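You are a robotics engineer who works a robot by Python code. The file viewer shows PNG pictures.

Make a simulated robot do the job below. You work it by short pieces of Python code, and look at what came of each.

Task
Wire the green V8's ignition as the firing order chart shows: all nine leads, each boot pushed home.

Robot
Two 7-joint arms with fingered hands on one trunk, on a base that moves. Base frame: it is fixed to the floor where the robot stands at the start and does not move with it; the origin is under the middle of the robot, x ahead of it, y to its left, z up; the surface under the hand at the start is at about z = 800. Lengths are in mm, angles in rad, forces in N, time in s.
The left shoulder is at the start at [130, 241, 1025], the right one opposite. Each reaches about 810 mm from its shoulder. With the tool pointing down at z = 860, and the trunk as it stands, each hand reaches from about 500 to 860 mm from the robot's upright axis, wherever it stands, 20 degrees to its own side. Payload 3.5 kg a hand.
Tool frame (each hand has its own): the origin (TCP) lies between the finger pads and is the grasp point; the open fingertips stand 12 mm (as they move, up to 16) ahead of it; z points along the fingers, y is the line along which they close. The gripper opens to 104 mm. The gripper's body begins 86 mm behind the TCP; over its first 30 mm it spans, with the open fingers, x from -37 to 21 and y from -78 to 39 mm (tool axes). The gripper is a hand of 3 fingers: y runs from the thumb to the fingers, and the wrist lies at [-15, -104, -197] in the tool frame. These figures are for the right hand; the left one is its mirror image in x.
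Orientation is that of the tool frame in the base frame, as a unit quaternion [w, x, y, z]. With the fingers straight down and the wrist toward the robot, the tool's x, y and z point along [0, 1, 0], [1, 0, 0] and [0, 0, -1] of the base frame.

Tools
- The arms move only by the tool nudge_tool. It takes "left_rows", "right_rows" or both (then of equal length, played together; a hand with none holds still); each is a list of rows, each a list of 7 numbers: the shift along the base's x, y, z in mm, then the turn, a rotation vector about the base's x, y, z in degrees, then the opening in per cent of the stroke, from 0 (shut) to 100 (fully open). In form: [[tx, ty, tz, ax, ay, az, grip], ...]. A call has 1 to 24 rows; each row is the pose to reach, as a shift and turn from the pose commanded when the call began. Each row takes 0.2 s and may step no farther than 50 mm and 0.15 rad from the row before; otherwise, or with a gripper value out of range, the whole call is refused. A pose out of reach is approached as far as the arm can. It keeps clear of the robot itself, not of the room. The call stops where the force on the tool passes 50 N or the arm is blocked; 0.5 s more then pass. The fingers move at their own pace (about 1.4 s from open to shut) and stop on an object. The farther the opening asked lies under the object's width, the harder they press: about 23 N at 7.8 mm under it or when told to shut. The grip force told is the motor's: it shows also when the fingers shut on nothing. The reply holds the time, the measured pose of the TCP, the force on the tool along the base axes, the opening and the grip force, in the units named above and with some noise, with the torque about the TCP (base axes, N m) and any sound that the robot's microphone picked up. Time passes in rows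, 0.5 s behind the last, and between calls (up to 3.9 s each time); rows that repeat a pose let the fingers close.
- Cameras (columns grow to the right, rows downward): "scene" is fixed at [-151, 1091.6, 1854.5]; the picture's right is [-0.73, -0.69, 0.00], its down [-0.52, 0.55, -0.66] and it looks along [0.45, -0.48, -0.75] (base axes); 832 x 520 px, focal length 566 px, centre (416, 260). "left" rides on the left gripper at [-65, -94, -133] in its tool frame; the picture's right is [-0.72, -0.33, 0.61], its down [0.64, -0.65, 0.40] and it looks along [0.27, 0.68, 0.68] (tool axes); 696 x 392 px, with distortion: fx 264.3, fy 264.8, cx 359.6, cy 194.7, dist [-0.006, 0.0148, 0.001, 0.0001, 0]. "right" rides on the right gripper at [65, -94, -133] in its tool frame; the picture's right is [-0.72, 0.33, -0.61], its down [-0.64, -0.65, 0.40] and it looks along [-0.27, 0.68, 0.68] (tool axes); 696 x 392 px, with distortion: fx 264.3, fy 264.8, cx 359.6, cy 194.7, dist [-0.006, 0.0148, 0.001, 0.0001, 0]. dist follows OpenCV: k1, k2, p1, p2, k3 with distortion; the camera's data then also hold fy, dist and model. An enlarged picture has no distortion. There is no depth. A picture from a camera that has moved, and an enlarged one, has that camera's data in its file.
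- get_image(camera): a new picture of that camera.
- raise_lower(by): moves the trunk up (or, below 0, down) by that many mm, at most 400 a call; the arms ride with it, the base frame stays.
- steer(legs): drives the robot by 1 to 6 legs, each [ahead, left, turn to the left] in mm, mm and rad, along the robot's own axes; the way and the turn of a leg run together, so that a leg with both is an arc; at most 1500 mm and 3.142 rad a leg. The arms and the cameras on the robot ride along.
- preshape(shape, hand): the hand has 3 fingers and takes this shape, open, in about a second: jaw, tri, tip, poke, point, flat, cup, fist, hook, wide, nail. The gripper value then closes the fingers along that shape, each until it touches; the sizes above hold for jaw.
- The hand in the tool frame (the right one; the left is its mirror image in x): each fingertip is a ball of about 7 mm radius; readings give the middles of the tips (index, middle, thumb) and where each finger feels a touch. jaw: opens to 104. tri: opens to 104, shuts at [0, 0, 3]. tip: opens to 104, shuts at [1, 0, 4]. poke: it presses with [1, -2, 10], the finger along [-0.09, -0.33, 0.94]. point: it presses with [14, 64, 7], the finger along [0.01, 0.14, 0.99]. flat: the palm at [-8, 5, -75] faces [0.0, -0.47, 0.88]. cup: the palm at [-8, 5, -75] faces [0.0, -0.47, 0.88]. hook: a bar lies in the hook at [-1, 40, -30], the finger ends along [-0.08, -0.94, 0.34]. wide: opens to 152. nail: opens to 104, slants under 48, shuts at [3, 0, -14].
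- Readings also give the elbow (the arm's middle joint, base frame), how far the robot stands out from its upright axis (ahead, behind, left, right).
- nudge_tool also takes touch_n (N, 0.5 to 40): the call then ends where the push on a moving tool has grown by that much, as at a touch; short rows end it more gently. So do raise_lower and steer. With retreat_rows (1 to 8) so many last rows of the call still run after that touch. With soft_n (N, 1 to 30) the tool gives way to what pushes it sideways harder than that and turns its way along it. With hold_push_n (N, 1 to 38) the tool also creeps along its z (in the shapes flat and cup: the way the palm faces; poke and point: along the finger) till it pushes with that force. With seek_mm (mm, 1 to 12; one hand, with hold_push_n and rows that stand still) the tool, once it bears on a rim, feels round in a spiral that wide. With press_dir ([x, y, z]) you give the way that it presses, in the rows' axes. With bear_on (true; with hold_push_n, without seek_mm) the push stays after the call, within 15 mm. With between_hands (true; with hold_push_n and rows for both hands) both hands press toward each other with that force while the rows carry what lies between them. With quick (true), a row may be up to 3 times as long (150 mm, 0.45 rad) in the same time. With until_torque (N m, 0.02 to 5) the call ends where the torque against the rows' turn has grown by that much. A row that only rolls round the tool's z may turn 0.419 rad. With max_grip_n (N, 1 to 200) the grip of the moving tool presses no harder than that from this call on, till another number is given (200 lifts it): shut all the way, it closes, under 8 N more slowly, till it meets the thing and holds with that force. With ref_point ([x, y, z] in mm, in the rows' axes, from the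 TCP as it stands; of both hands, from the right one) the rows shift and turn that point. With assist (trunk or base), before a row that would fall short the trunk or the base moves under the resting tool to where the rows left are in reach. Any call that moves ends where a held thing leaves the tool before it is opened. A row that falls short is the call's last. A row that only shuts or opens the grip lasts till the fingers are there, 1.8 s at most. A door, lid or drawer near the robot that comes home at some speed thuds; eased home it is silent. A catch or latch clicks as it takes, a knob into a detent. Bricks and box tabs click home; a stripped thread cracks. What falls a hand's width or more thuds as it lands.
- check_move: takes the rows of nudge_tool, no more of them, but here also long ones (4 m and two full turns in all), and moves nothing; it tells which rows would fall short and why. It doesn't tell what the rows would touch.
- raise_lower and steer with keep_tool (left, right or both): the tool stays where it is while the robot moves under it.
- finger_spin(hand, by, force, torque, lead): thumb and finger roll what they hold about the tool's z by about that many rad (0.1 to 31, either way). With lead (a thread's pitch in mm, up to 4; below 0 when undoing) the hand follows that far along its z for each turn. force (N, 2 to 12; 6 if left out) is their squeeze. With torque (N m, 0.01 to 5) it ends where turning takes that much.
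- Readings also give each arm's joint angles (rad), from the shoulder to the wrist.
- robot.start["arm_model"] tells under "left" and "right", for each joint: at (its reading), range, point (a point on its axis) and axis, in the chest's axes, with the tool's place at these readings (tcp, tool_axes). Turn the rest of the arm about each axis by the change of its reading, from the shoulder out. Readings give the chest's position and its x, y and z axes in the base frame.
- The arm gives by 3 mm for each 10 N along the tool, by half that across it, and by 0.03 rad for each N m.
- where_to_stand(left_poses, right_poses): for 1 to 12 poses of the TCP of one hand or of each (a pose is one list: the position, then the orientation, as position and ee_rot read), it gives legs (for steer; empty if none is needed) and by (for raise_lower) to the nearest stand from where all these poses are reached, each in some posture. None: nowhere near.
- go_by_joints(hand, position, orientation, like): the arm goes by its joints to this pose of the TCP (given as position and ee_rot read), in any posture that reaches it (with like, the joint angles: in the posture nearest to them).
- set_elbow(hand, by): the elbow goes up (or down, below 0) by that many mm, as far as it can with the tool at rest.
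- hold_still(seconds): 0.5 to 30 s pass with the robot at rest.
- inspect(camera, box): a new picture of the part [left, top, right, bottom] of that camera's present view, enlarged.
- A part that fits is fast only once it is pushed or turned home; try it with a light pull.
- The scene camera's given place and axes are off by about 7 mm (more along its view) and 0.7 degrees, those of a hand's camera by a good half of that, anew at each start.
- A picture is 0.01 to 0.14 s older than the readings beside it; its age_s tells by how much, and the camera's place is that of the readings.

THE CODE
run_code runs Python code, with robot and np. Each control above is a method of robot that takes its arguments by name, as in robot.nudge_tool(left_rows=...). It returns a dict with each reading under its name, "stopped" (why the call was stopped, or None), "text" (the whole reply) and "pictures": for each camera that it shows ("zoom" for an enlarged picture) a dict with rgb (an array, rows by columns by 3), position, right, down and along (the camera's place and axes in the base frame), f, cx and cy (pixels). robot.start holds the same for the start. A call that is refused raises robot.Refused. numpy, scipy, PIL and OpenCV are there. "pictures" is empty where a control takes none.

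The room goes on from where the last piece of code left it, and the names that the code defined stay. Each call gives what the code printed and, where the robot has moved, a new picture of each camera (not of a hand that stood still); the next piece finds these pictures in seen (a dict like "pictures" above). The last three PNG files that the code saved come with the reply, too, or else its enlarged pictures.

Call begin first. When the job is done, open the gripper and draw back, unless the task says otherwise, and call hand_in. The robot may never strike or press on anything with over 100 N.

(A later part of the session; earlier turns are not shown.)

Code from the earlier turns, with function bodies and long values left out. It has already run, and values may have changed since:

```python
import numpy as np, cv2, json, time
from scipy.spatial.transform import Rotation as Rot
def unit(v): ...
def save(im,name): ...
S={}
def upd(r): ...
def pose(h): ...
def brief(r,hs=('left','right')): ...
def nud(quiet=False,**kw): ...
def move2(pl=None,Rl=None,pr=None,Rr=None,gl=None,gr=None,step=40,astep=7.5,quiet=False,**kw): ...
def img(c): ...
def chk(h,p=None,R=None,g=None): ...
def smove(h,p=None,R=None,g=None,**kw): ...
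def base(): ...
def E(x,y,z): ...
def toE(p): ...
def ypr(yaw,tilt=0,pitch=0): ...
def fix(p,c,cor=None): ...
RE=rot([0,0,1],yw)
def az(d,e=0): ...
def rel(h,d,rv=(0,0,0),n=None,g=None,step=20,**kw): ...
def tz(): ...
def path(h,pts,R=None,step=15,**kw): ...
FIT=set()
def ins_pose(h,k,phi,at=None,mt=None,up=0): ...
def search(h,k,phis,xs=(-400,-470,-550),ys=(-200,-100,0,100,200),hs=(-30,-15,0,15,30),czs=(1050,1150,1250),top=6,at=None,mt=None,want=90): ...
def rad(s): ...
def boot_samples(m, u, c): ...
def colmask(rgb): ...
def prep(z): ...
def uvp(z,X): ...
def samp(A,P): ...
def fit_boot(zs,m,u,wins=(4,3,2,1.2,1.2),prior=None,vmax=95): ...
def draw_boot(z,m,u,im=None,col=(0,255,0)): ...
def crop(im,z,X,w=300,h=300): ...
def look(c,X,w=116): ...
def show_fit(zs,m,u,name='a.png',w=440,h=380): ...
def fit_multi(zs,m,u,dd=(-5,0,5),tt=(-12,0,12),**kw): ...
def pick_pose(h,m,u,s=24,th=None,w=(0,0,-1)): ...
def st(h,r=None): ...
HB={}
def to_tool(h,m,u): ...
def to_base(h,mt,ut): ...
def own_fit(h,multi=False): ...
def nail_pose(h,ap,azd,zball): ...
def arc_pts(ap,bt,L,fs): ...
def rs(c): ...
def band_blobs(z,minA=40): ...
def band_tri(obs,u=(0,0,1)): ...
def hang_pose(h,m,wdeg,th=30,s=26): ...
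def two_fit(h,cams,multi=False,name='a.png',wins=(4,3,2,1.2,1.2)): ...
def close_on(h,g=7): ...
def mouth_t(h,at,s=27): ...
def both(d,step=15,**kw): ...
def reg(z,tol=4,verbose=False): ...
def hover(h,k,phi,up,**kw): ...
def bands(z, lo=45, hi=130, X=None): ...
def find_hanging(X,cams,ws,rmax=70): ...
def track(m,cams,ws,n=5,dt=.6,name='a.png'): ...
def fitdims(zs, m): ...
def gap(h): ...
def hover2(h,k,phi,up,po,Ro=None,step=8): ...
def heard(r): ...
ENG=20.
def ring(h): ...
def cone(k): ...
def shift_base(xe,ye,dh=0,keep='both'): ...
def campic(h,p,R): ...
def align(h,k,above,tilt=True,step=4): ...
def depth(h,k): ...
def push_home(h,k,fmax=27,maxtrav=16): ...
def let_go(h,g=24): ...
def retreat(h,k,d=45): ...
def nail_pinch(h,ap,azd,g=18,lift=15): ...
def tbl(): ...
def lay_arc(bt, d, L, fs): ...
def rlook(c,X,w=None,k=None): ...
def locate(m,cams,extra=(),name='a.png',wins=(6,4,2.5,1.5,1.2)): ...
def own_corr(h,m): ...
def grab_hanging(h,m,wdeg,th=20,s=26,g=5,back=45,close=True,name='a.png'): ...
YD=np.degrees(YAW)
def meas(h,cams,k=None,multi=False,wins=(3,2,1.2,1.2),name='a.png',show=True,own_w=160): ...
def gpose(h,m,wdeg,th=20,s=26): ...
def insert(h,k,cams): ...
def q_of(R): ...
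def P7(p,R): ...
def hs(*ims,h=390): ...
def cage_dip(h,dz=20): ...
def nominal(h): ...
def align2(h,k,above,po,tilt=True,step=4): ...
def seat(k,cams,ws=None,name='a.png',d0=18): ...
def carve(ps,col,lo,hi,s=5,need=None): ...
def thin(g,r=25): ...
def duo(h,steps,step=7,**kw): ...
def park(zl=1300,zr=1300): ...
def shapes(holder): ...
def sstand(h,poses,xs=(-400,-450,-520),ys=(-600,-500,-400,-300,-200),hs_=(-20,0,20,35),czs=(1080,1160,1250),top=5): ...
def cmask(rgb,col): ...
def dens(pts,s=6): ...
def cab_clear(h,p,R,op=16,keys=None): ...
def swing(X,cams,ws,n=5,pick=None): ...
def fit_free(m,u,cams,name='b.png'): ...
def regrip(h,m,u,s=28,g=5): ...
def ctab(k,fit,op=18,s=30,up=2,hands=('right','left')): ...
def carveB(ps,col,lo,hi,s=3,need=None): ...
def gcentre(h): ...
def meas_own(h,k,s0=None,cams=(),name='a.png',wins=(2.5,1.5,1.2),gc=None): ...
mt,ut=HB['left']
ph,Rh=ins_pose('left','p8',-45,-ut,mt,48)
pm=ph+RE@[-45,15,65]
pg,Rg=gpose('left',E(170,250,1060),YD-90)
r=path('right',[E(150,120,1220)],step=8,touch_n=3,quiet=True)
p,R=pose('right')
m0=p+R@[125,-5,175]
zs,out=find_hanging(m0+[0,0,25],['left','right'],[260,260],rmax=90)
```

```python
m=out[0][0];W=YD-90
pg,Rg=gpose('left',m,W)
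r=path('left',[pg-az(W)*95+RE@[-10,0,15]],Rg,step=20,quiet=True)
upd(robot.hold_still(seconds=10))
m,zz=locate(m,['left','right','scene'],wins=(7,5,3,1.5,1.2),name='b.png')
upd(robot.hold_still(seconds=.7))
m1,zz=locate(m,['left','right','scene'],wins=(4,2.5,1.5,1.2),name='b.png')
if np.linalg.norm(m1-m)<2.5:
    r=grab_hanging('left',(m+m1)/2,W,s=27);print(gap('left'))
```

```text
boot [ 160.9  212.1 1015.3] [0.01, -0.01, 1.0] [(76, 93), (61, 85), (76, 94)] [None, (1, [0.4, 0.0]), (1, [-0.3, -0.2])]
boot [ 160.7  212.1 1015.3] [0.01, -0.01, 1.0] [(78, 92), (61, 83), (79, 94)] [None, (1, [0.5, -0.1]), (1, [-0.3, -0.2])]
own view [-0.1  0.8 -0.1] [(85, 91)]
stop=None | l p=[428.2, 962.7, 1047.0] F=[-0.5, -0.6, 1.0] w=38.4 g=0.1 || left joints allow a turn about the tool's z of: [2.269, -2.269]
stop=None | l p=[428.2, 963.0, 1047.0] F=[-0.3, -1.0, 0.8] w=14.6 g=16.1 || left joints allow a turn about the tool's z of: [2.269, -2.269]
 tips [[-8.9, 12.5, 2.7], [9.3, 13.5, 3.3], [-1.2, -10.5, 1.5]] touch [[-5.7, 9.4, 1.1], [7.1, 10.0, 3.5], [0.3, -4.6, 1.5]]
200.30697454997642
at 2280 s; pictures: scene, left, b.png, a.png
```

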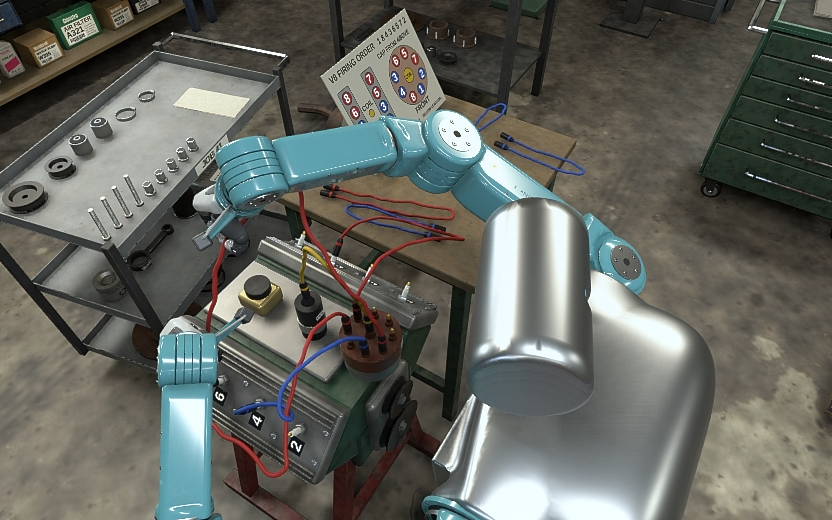

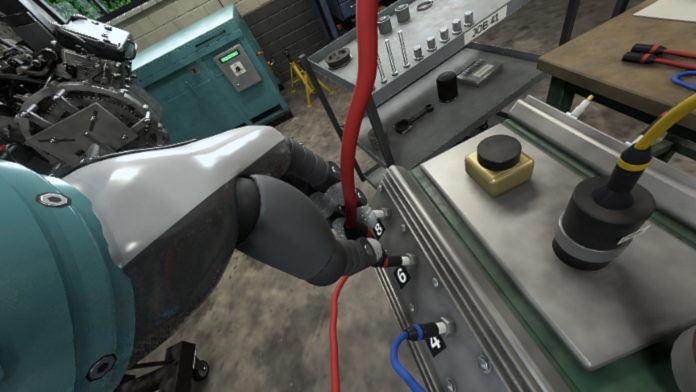

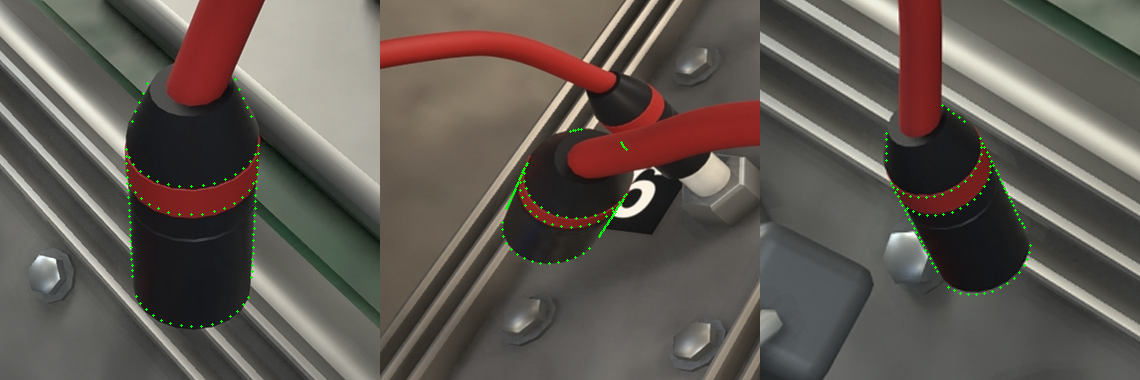

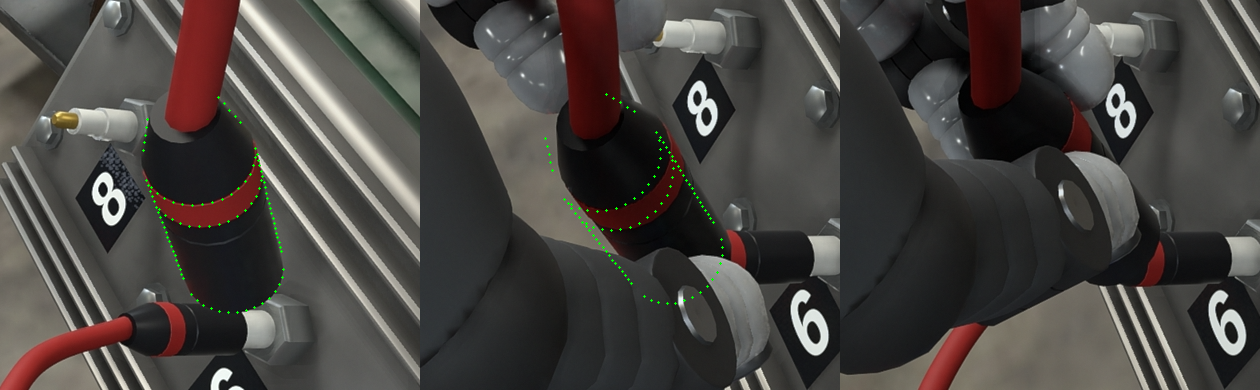

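```python
rel('right',RE@[5,15,-25],step=8,quiet=True)
nud(quiet=True,right_rows=[[0,0,0,0,0,0,g] for g in (10,20,35,50,70,90,100,100)],max_grip_n=200)
r=rel('right',RE@[0,-5,80],step=7,touch_n=2.5)
upd(robot.hold_still(seconds=2));print(S['left_grip_width'],S['left_grip_force'])
```

```text
stop=None | r p=[439.5, 880.5, 1275.0] F=[0.3, 0.5, -0.2] w=95.3 g=0.1 || right joints allow a turn about the tool's z of: [0.349, -1.396]
13.8 16.5
at 2296 s; pictures: scene, right
```

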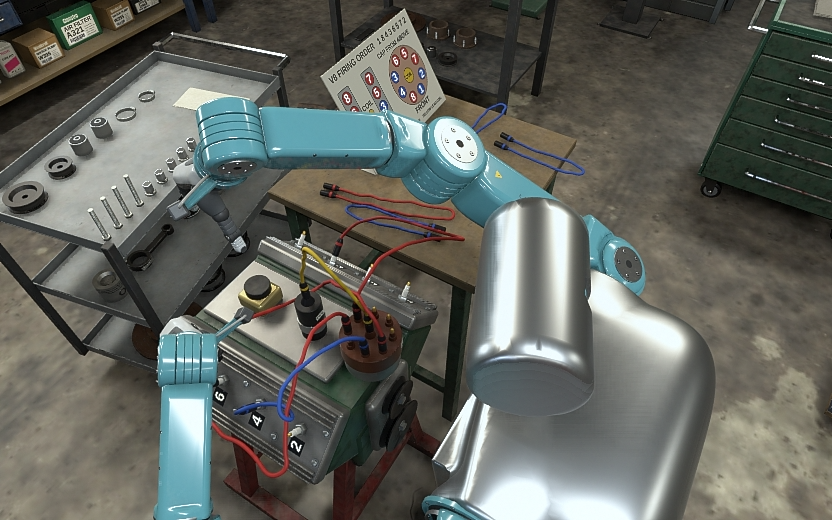

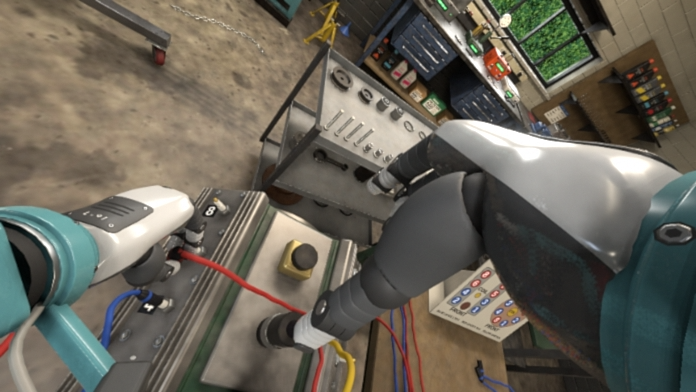

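```python
smove('right',E(120,-60,1290),ypr(20),g=40,step=20,quiet=True)
VW=[fix(img(c),c) for c in ('scene','left','right')]
save(hs(look('scene',E(80,0,1020),170)['rgb'],look('right',E(80,0,1020),330)['rgb']),'a.png')
```

```text
at 2301 s; pictures: scene, right, a.png
```

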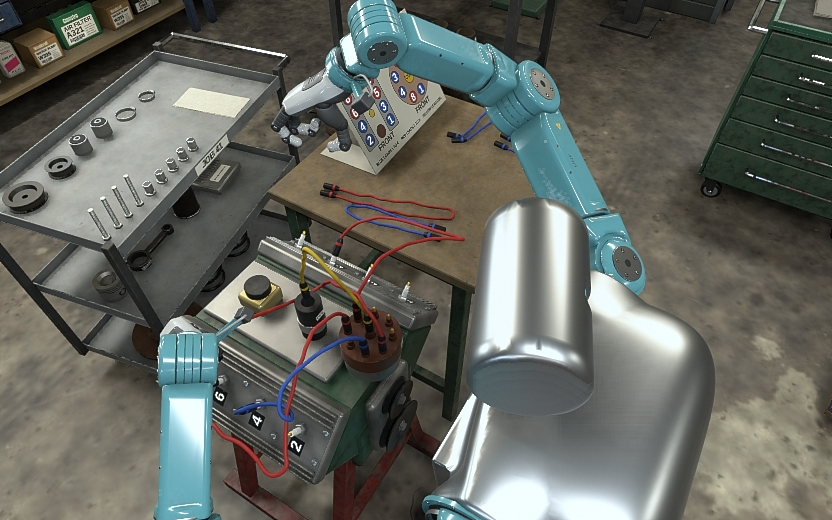

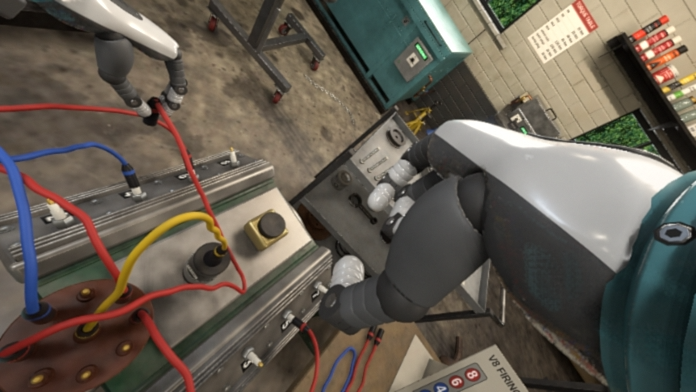

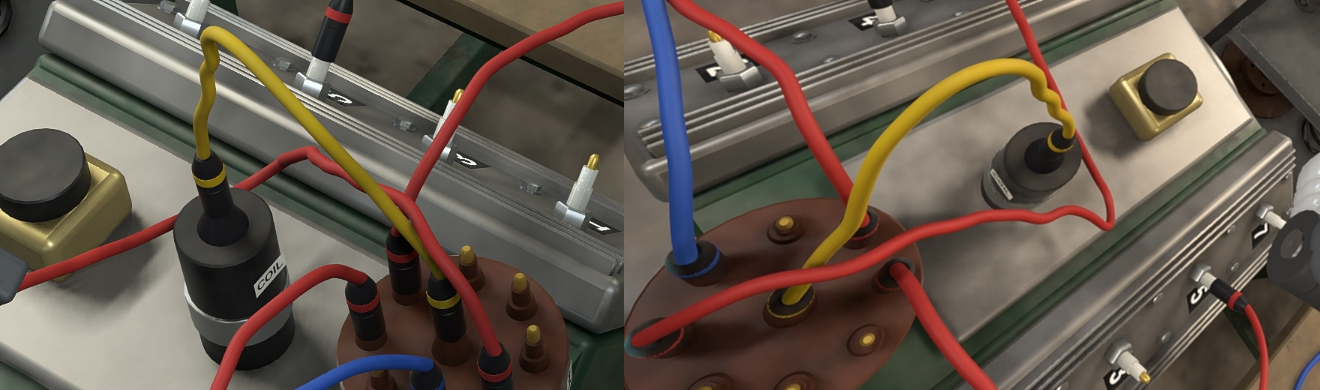

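```python
import inspect as _i
names='S GR upd pose base brief st nud move move2 smove chk rel path duo close_on let_go rot RD ypr bypr Bp az drive stand shift_base park shapes img zoom look rlook fix ray tri ortho save hs crop tbl fit_boot fit_multi fit_free regrip draw_boot find_hanging swing locate track gpose grab_hanging nominal to_base to_tool meas meas_own gap ring cone axis_of tip_of ins_pose atool hover2 align align2 depth insert push_home retreat seat hand_clear cab_clear dens ctab search sstand P7 carve nail_pose nail_pinch cage_dip lay_arc'.split()
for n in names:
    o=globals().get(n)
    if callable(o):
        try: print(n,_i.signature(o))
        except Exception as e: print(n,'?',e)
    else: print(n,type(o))
print(FIT)
st()
```

```text
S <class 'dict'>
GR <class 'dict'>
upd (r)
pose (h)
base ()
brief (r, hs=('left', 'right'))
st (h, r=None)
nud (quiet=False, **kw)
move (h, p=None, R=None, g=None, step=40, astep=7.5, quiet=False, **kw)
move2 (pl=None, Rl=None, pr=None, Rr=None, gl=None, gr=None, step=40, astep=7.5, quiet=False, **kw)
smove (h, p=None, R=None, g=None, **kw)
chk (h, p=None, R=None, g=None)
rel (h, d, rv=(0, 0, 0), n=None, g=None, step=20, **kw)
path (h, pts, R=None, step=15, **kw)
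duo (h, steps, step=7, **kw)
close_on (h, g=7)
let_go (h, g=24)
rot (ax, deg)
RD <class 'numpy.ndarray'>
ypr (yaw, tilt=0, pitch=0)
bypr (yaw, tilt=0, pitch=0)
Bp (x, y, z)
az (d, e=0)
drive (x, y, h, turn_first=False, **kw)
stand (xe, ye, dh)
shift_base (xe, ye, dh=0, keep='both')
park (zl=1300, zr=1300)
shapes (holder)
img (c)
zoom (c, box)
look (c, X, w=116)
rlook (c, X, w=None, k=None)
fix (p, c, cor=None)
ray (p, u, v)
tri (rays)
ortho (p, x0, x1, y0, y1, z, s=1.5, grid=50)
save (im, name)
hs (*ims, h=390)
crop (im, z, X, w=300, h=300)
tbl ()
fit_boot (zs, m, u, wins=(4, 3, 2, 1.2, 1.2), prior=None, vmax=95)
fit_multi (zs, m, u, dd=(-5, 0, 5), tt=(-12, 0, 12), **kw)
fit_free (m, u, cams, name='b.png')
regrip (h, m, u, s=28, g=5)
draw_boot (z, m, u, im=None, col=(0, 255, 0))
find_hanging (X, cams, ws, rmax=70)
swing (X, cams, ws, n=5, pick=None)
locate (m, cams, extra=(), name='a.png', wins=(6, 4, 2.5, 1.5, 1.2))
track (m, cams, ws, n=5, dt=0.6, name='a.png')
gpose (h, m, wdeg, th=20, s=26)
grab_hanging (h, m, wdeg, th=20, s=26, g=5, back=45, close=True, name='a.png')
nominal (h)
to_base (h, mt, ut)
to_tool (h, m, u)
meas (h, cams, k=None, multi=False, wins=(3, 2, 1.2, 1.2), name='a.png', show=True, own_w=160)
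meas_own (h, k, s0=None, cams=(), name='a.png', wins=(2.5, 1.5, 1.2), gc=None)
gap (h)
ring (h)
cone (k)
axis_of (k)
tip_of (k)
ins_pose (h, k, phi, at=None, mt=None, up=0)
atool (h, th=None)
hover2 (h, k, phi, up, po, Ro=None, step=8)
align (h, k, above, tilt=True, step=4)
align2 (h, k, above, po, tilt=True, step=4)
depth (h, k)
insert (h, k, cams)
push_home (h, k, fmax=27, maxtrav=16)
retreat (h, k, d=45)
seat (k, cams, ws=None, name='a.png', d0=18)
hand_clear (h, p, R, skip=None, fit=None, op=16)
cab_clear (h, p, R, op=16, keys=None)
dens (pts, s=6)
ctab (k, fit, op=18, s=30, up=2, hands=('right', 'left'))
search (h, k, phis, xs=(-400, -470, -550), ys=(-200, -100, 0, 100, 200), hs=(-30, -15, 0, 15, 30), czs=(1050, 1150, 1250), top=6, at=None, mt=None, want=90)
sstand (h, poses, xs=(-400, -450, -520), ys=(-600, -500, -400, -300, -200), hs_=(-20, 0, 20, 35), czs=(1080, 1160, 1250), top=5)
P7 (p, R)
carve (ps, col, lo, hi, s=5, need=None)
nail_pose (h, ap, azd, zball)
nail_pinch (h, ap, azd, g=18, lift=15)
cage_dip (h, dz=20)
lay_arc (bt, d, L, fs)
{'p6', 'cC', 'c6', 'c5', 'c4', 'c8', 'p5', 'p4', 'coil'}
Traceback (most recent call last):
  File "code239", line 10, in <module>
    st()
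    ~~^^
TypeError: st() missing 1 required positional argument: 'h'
at 2301 s; pictures: none, as the robot has not moved
```

```python
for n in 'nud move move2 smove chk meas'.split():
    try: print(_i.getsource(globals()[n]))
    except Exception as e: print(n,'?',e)
z=look('scene',E(120,60,950),170);save(z['rgb'],'a.png')
z2=look('right',E(120,60,950),330);save(z2['rgb'],'b.png')
print(toE(pose('left')[0]),toE(pose('right')[0]),HB['left'])
```

```text
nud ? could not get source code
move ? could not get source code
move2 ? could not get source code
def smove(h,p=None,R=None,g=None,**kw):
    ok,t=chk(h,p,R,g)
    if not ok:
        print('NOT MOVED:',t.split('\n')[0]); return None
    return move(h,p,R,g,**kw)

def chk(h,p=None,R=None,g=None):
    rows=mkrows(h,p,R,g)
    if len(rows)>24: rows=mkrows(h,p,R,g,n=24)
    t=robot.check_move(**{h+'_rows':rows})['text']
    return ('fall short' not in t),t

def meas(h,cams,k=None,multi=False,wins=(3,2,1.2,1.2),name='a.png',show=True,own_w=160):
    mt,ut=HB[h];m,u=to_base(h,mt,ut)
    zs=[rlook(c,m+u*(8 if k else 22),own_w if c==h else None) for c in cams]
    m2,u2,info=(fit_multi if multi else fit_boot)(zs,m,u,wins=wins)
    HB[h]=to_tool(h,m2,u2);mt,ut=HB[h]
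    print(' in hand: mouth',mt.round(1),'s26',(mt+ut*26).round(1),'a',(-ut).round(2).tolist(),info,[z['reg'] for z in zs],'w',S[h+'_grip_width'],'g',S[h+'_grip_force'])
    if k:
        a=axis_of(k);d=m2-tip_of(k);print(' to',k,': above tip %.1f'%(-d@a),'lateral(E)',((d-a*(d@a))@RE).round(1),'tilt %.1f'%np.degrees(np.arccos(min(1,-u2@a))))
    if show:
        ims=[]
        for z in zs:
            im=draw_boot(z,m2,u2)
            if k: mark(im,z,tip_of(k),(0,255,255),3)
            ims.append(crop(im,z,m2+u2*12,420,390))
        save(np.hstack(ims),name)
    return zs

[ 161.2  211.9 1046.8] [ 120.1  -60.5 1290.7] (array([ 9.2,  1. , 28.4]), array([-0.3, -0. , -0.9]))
at 2301 s; pictures: a.png, b.png
```

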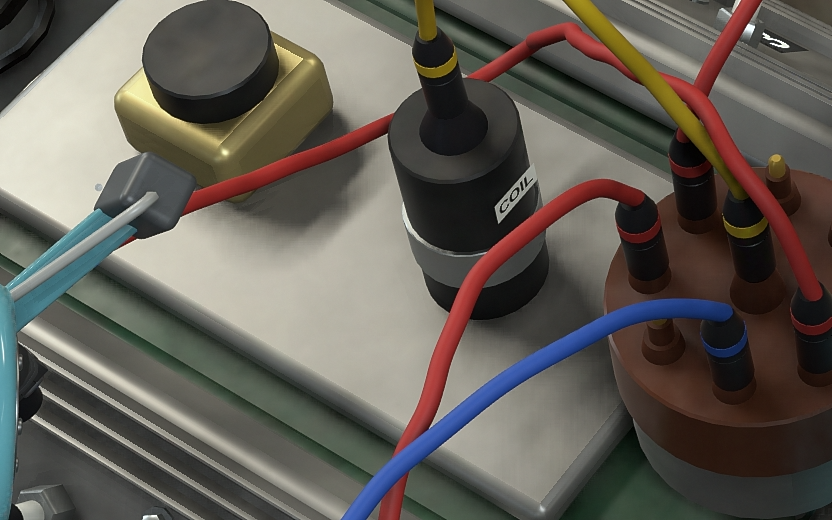

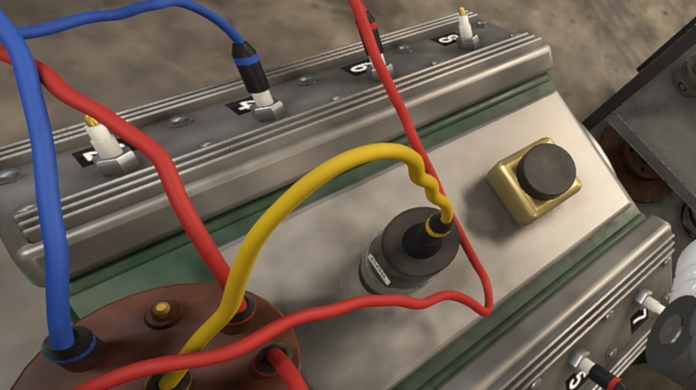

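```python
h='left';k='p8';mt,ut=HB[h]
o=search(h,k,[-30,-45,-60,-80],xs=(-400,),ys=(0,50,100,150),hs=(-30,-20,-10),czs=(1130,1190),at=-ut,mt=mt,top=8)
for phi in (-30,-45,-60,-80):
    p,R=ins_pose(h,k,phi,-ut,mt,48);print(phi,toE(p).round(),cab_clear(h,p,R),cab_clear(h,*ins_pose(h,k,phi,-ut,mt,2)))
print(S['chest position'],toE([*base()[:2],0]))
```

```text
(1.66, -30, -400, 0, -30, 1190, 1.17, [0.4, 1.3, -0.4, 1.3, 1.3, -0.7, 1.8], (116.8, 'p6'), (38.5, 'cover1'), [220.0, 311.0, 1019.0])
(1.66, -45, -400, 0, -30, 1190, 1.2, [0.3, 1.3, -0.5, 1.3, 1.7, -0.4, 1.3], (112.0, 'p6'), (38.5, 'cover1'), [212.0, 334.0, 995.0])
(1.66, -45, -400, 0, -20, 1130, 1.14, [0.7, 1.1, -0.4, 1.4, 1.3, -0.8, 1.5], (112.0, 'p6'), (38.5, 'cover1'), [212.0, 334.0, 995.0])
(1.66, -45, -400, 0, -20, 1190, 1.11, [0.7, 0.9, -0.5, 1.1, 1.3, -0.7, 1.3], (112.0, 'p6'), (38.5, 'cover1'), [212.0, 334.0, 995.0])
(1.66, -45, -400, 50, -30, 1190, 1.13, [0.4, 1.2, -0.4, 1.4, 1.3, -0.5, 1.6], (112.0, 'p6'), (38.5, 'cover1'), [212.0, 334.0, 995.0])
(1.66, -45, -400, 50, -20, 1190, 1.19, [0.7, 0.9, -0.5, 1.2, 1.1, -0.7, 1.5], (112.0, 'p6'), (38.5, 'cover1'), [212.0, 334.0, 995.0])
(1.66, -45, -400, 100, -20, 1190, 1.16, [0.7, 0.8, -0.5, 1.3, 0.9, -0.8, 1.6], (112.0, 'p6'), (38.5, 'cover1'), [212.0, 334.0, 995.0])
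(1.66, -60, -400, 0, -20, 1130, 1.24, [0.6, 1.0, -0.3, 1.3, 1.5, -0.7, 1.0], (112.2, 'p6'), (38.5, 'cover1'), [212.0, 359.0, 970.0])
95
-30 [343. 252. 891.] (59, '6', [15, -65, -145]) (24, '6', [15, -65, -145])
-45 [343. 252. 890.] (57, '6', [15, -65, -145]) (20, '6', [15, -65, -145])
-60 [343. 253. 890.] (62, '6', [15, -65, -145]) (28, '6', [15, -65, -145])
-80 [343. 253. 890.] (69, '6', [0, -34, -52]) (49, '6', [15, -65, -145])
[-55.5, 734.6, 1192.1] [-409.    93.5    0. ]
at 2301 s; pictures: none, as the robot has not moved
```

```python
r=shift_base(-402,60,-20,keep='left')
print(toE(pose('left')[0]),toE(pose('right')[0]),np.round(S['left_joint angles'],2))
p,R=ins_pose(h,k,-60,-ut,mt,48+ENG)
print(chk(h,p+np.array([0,0,60]),R));print(chk(h,p,R))
print(chk('right',E(200,120,1200),ypr(50)))
```

```text
stop=None | l p=[430.7, 961.4, 1047.2] F=[0.3, 0.5, -0.6] w=13.8 g=16.3 | r p=[414.8, 467.1, 1289.7] F=[-0.1, 0.5, -0.2] w=41.5 g=0.1
base E [-402.4   62.3] -20.3
[ 163.2  211.1 1047.2] [  40.7 -268.  1289.7] [ 0.7  1.3 -0.3  2.2  1.1 -1.3  1.2]
(True, 'every row is in reach\nleft fingertips at the last pose, as now bent (base frame): [[608.0, 1056.0, 966.0], [600.0, 1060.0, 950.0], [587.0, 1048.0, 969.0]]')
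(True, 'every row is in reach\nleft fingertips at the last pose, as now bent (base frame): [[608.0, 1056.0, 906.0], [600.0, 1060.0, 890.0], [587.0, 1048.0, 909.0]]')
(False, 'right hand would fall short: row 9, 10, 11 (row 9: joint 2 at its end (1 is at the shoulder); short by 11.0 mm and 0.017 rad; no clear posture reaches the last pose from here; it does with the base 71.0 mm ahead and 71.0 to the left and the trunk moved by 150.0; it does with the tool turned by [0.157, -0.506, 0.0] rad about the base axes; with assist the robot looks for a place from which the rows are in reach)\nright fingertips at the last pose, as now bent (base frame): [[498.0, 906.0, 1213.0], [493.0, 873.0, 1246.0], [472.0, 855.0, 1214.0]]')
at 2305 s; pictures: scene, right
```

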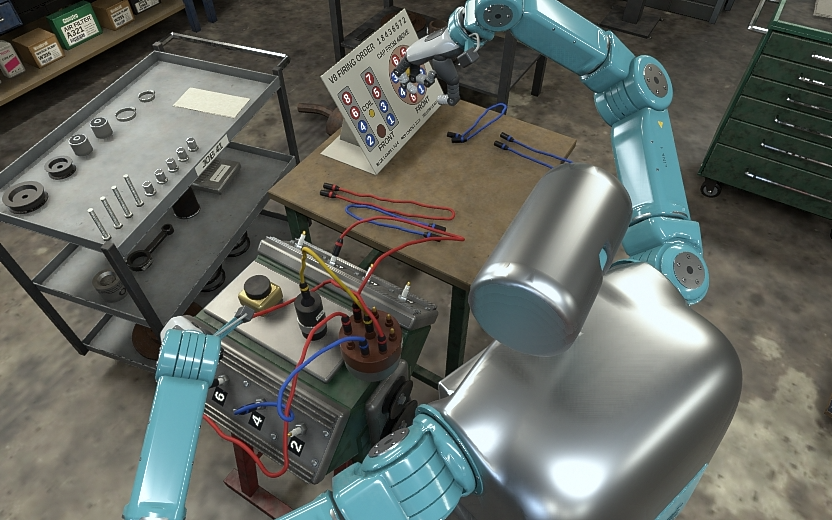

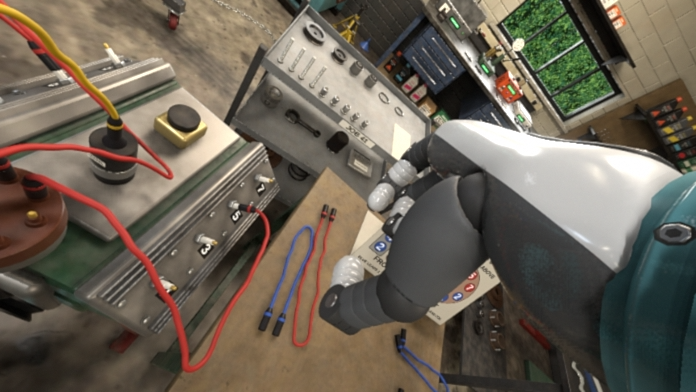

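```python
for q,y in [((200,60,1200),40),((160,60,1200),40),((150,20,1220),35),((130,0,1250),30),((180,0,1200),30),((120,-40,1250),25),((220,0,1200),35)]:
    ok,t=chk('right',E(*q),ypr(y));print(q,y,ok,t[:110] if not ok else '')
```

```text
(200, 60, 1200) 40 False right hand would fall short: row 9, 10 (row 9: joint 2 at its end (1 is at the shoulder); short by 9.0 mm and 
(160, 60, 1200) 40 True 
(150, 20, 1220) 35 True 
(130, 0, 1250) 30 True 
(180, 0, 1200) 30 True 
(120, -40, 1250) 25 True 
(220, 0, 1200) 35 False right hand would fall short: row 8, 9 (row 8: joint 2 at its end (1 is at the shoulder); short by 8.0 mm and 0
at 2305 s; pictures: scene
```

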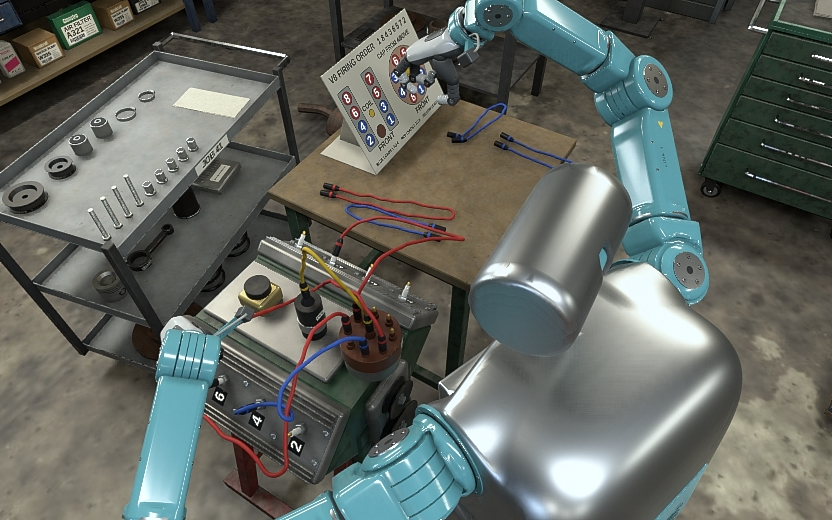

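```python
smove('right',E(150,20,1225),ypr(40),step=30,quiet=True)
p,R=ins_pose(h,k,-60,-ut,mt,48+ENG)
p0,R0=pose(h)
Rm=Rot.from_rotvec(Rot.from_matrix(R@R0.T).as_rotvec()*.6).as_matrix()@R0
r=smove(h,E(270,250,1000),Rm,step=8,astep=3,touch_n=4)
st(h,r)
z=look('right',E(220,100,950),330);save(z['rgb'],'a.png')
```

```text
stop=None | l p=[525.5, 1022.0, 1001.0] F=[-0.1, 0.3, -0.1] w=13.8 g=15.7 || left joints allow a turn about the tool's z of: [1.92, -1.92]
 tips [[-8.9, 12.5, 2.7], [8.4, 13.5, 3.8], [-1.8, -9.5, 1.2]] touch [[-4.7, 10.1, 2.5], [5.9, 11.0, 4.2], [-0.3, -4.4, 1.9]]
at 2313 s; pictures: scene, right, left, a.png
```

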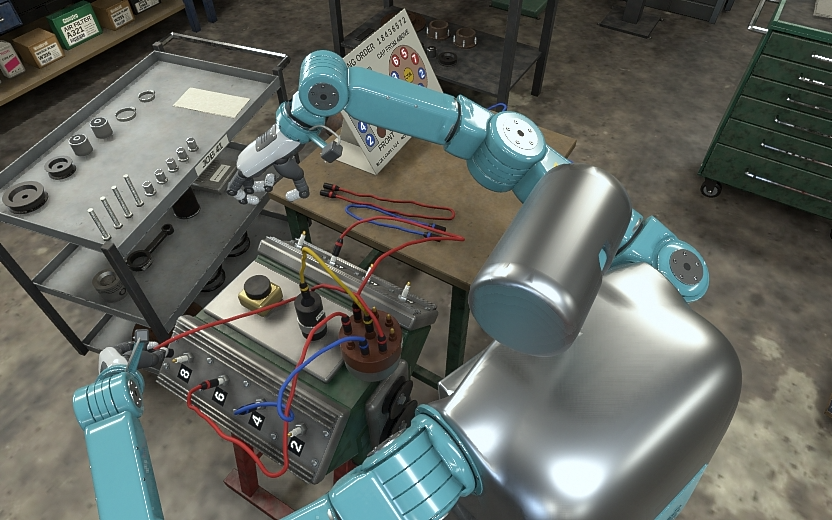

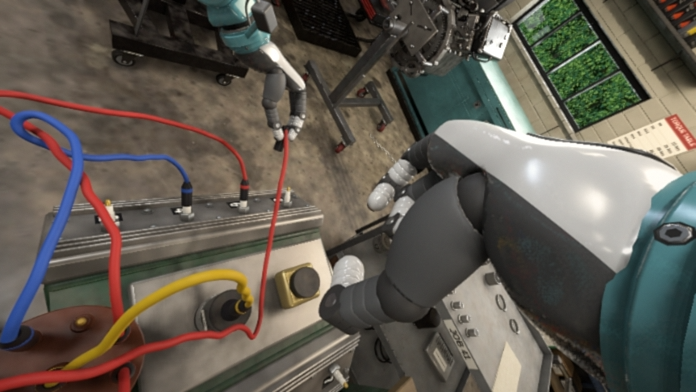

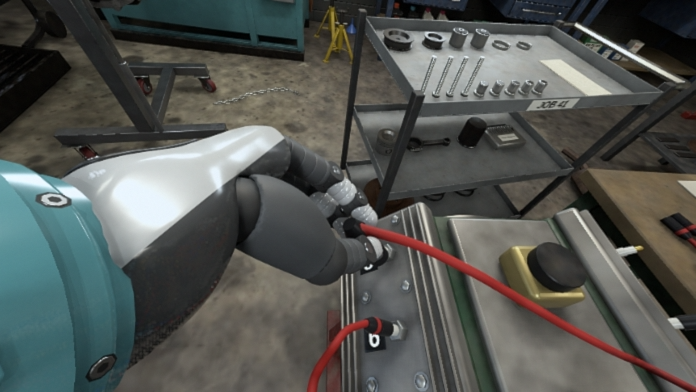

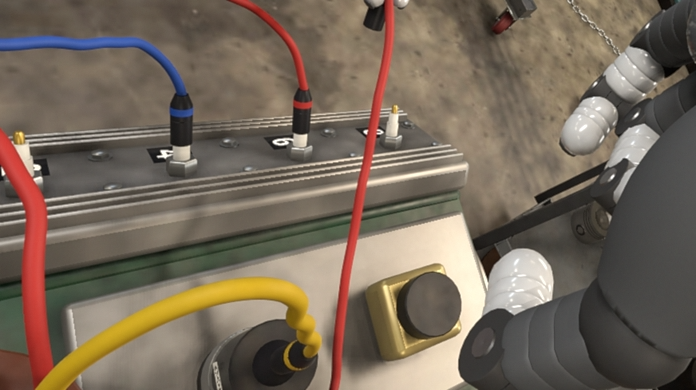

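```python
p0,R0=pose(h);ims=[]
for t in (.35,.7):
    Rm=Rot.from_rotvec(Rot.from_matrix(R@R0.T).as_rotvec()*t).as_matrix()@R0
    r=smove(h,p0+(p-p0)*t,Rm,step=5,astep=2,touch_n=2,quiet=True)
    r2=upd(robot.hold_still(seconds=.7));print(t,r['stopped'],toE(pose(h)[0]).round(),S['left_contact_force'],S['left_grip_width'])
    ims.append(cv2.resize(look('scene',E(100,20,980),130)['rgb'],(640,400)))
    if r['stopped']: break
save(np.hstack(ims),'a.png')
z=look('right',E(120,30,980),360);save(z['rgb'],'b.png')
```

```text
0.35 None [297. 255. 965.] [-0.1, -0.5, 0.2] 13.8
0.7 None [319. 263. 935.] [-0.2, -0.7, 0.0] 13.9
at 2319 s; pictures: scene, left, a.png, b.png
```

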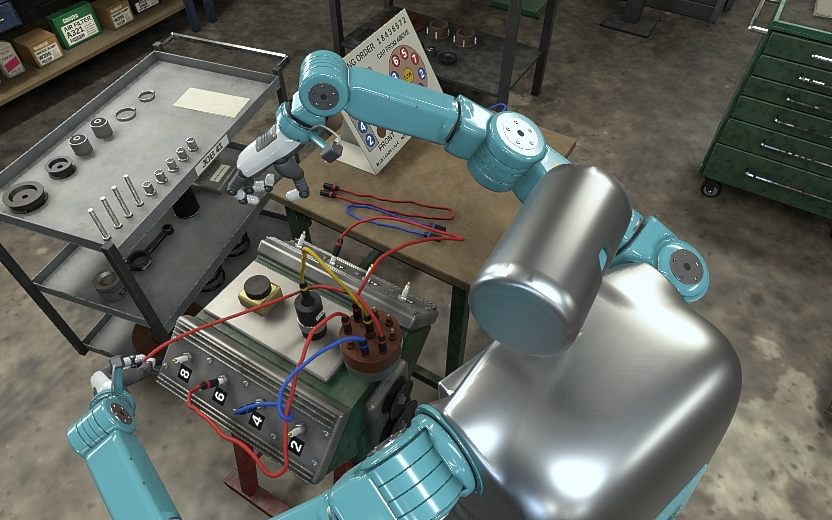

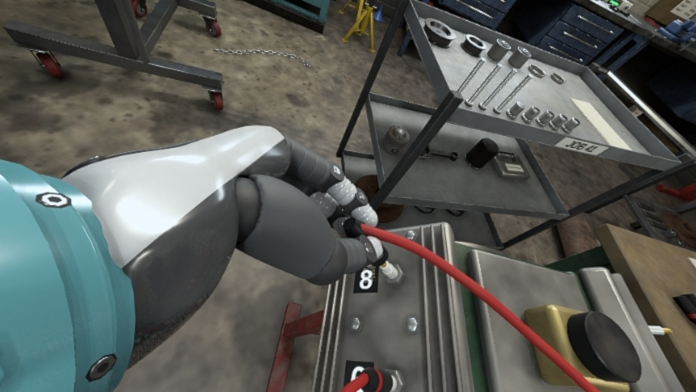

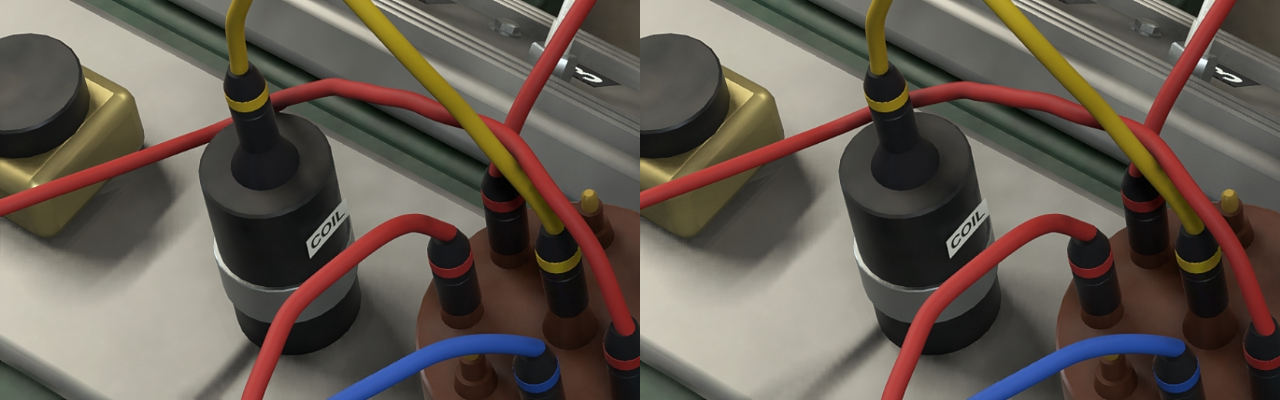

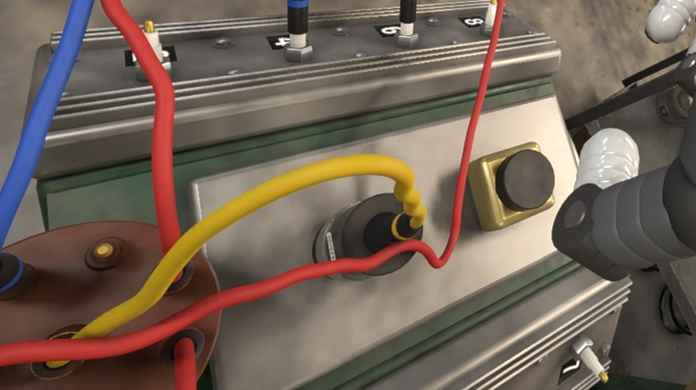

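```python
r=smove(h,p,R,step=4,astep=2,touch_n=2,quiet=True)
r2=upd(robot.hold_still(seconds=.7));print(r['stopped'],toE(pose(h)[0]).round(),S['left_contact_force'],S['left_grip_width'])
zs=meas(h,['left','right','scene'],k,multi=True)
z=look('right',E(120,30,980),360);save(hs(z['rgb'],look('scene',E(100,20,980),130)['rgb']),'b.png')
```

```text
None [342. 266. 903.] [-0.6, -0.4, 0.4] 13.9
 in hand: mouth [ 6.5 -0.7 27.6] s26 [-1.8  0.5  3. ] a [0.32, -0.05, 0.95] [(29, 42), (42, 48), (30, 41)] [(1, [0.1, -0.6]), (1, [0.2, -0.4]), (1, [-0.3, -0.2])] w 13.9 g 15.9
 to p8 : above tip 47.9 lateral(E) [-0.8 -1.8  1.8] tilt 3.5
at 2322 s; pictures: scene, left, a.png, b.png
```

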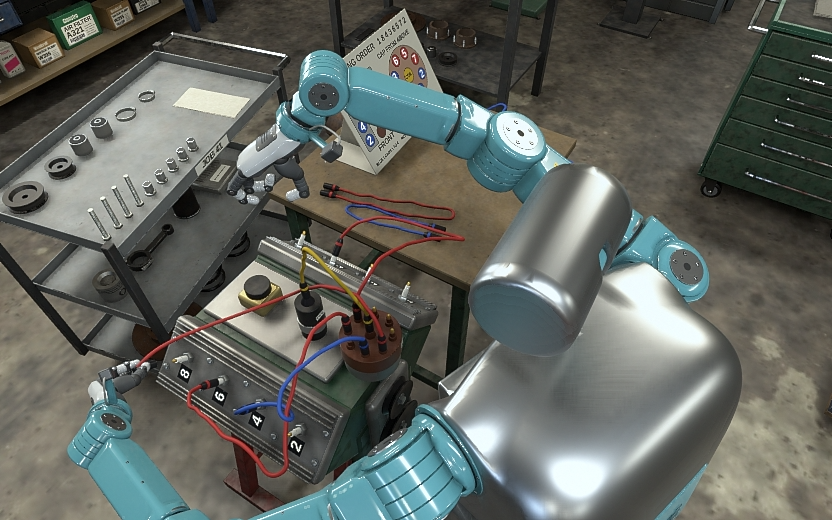

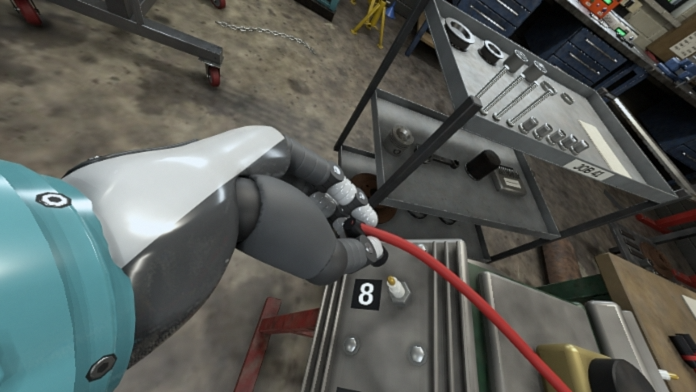

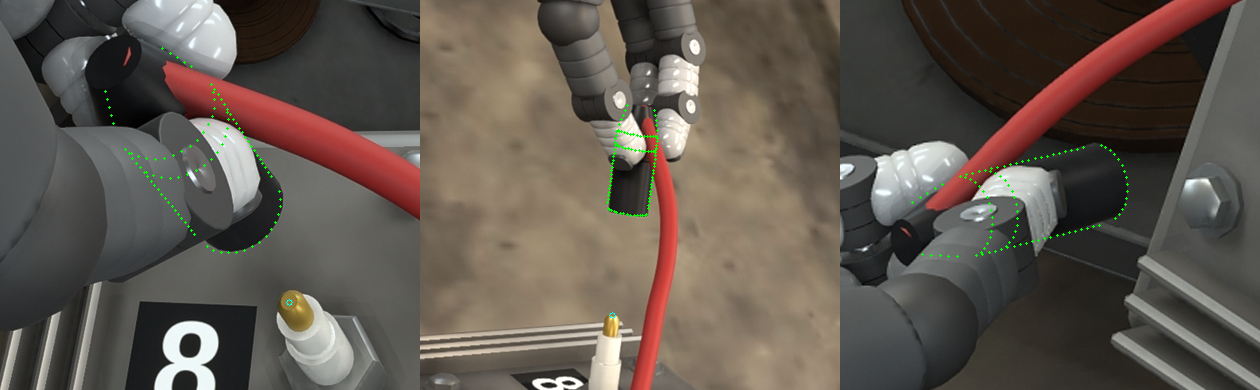

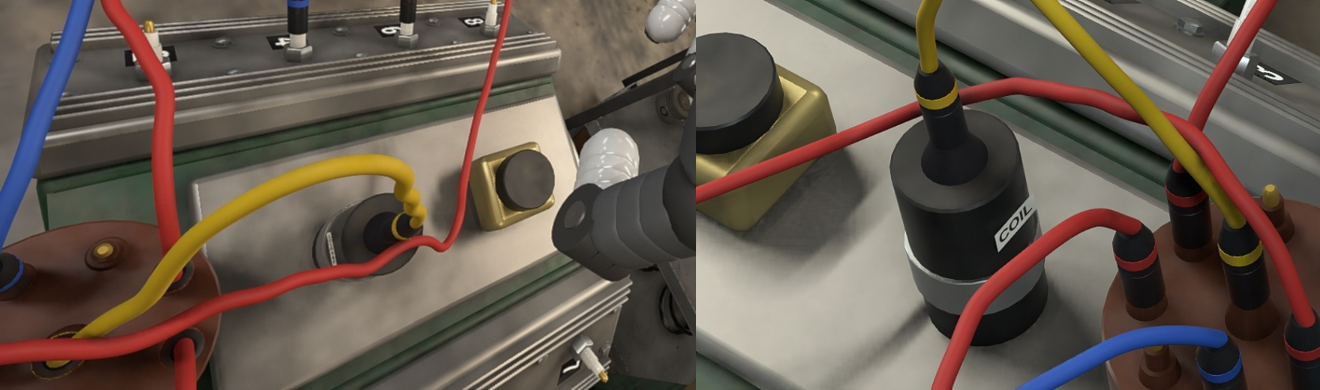

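```python
align(h,k,20);align(h,k,7)
zs=meas(h,['left','right','scene'],k,multi=True)
print(S['left_contact_force'])
```

```text
in hand: mouth [ 4.6 -3.  25.4] s26 [-2.1  0.1  0.4] a [0.26, -0.12, 0.96] [(33, 39), (24, 32), (37, 45)] [None, (1, [0.2, -0.5]), (1, [0.8, -0.4])] w 13.9 g 16.3
 to p8 : above tip 9.4 lateral(E) [-1.2 -2.2  2.2] tilt 5.5
[0.0, -0.6, 0.8]
at 2325 s; pictures: scene, left, a.png
```

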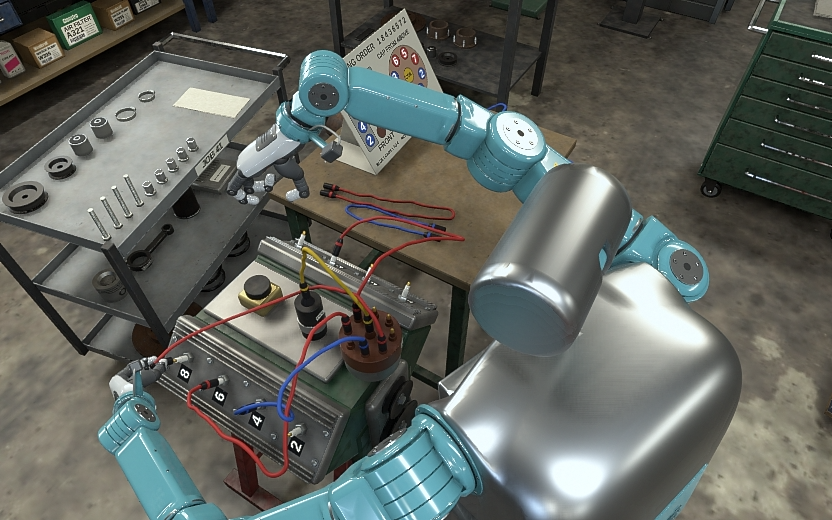

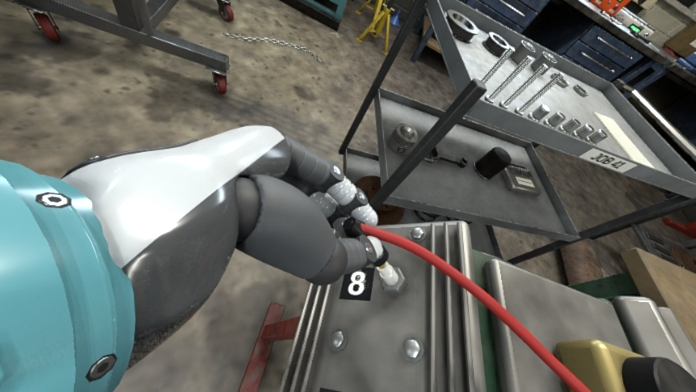

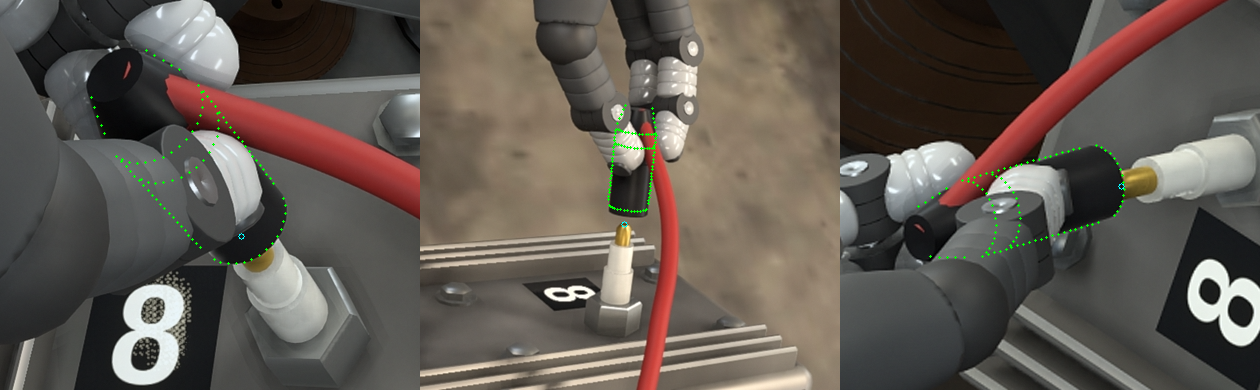

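```python
upd(robot.hold_still(seconds=.6))
for i in range(2):
    HB[h]=(np.array([6.5,-.7,27.6]),-unit(np.array([.32,-.05,.95])))
    zs=meas(h,['left','right','scene'],k,multi=False,wins=(2,1.5,1.2,1.2))
```

```text
in hand: mouth [ 6.1 -1.3 27.4] s26 [-2.5 -1.1  2.9] a [0.33, -0.01, 0.94] [(24, 35), (41, 47), (35, 43)] [None, (1, [0.4, -0.4]), None] w 13.9 g 16.1
 to p8 : above tip 6.7 lateral(E) [-0.1 -0.9  0.9] tilt 2.3
 in hand: mouth [ 6.1 -1.5 27.6] s26 [-1.9  0.1  2.9] a [0.31, -0.06, 0.95] [(25, 41), (42, 47), (33, 45)] [None, (1, [0.3, -0.4]), None] w 13.9 g 16.1
 to p8 : above tip 6.5 lateral(E) [-0.2 -1.   1. ] tilt 1.2
at 2326 s; pictures: scene, a.png
```

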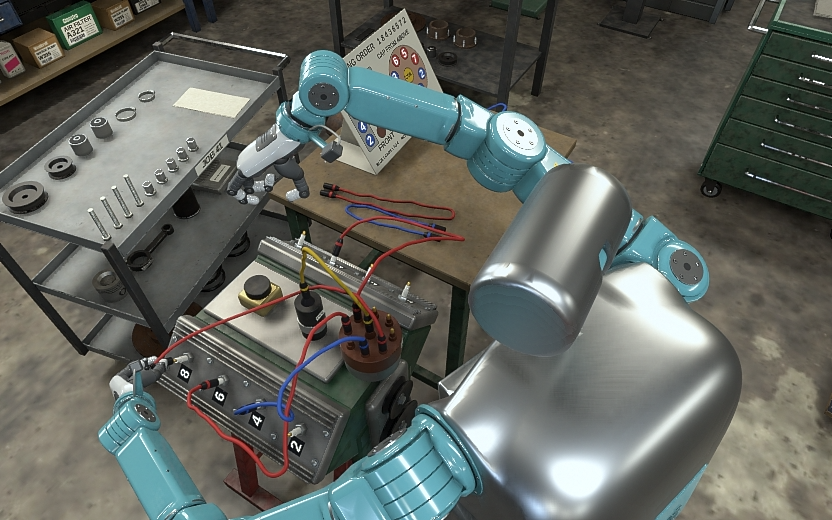

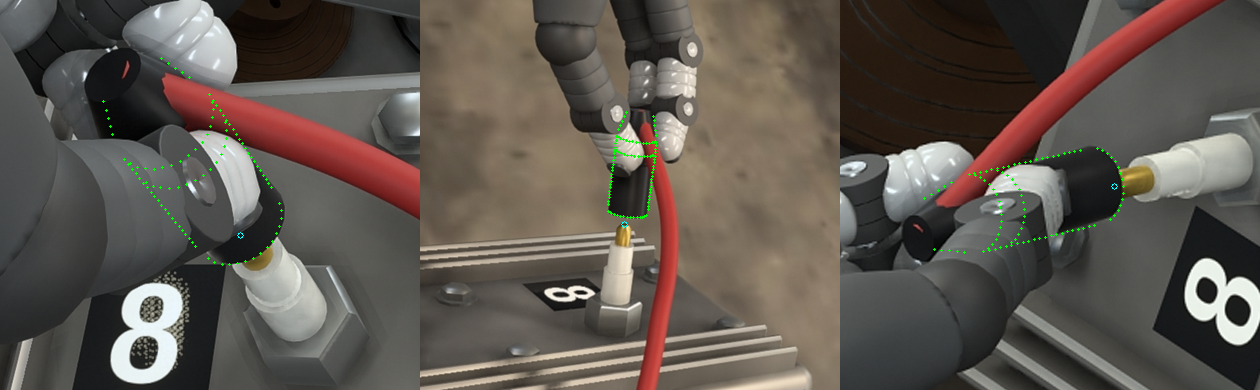

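```python
align(h,k,5,tilt=False)
ok=insert(h,k,['left','right','scene'])
```

```text
stop=stopped in row 11 (left hand): the force on the tool changed by as much as was asked; the commanded pose now lies on the row's line, as far along as the tool got | l p=[603.1, 1014.0, 860.7] F=[1.2, 1.6, 0.1] w=12.9 g=20.7 || left joints allow a turn about the tool's z of: [0.175, -1.222] / stopped in row 11 (left hand): the force on the tool changed by as much as was asked; the commanded pose now lies on the row's line, as far along as the tool got
first stop at depth 10.6 True
  depth~10.2 F=3.1 side=1.0 w=10.8 g=21 
  depth~12.3 F=6.2 side=1.0 w=10.1 g=22 
  depth~12.8 F=7.6 side=0.4 w=10.1 g=22 
  depth~14.6 F=11.5 side=1.4 w=10.2 g=22 
  depth~15.0 F=13.2 side=2.2 w=10.3 g=22 
  depth~14.8 F=14.6 side=1.3 w=10.3 g=22 
  depth~15.3 F=18.7 side=2.8 w=10.3 g=22 
  depth~15.3 F=20.9 side=3.4 w=10.6 g=22 
  depth~15.8 F=23.7 side=2.0 w=10.6 g=22 
  depth~16.9 F=26.3 side=3.4 w=10.7 g=22 
  depth~17.5 F=27.7 side=3.9 w=10.5 g=22 
  snapped False F after easing [-2.7, 11.5, 10.3]
at 2338 s; pictures: scene, left, a.png
```

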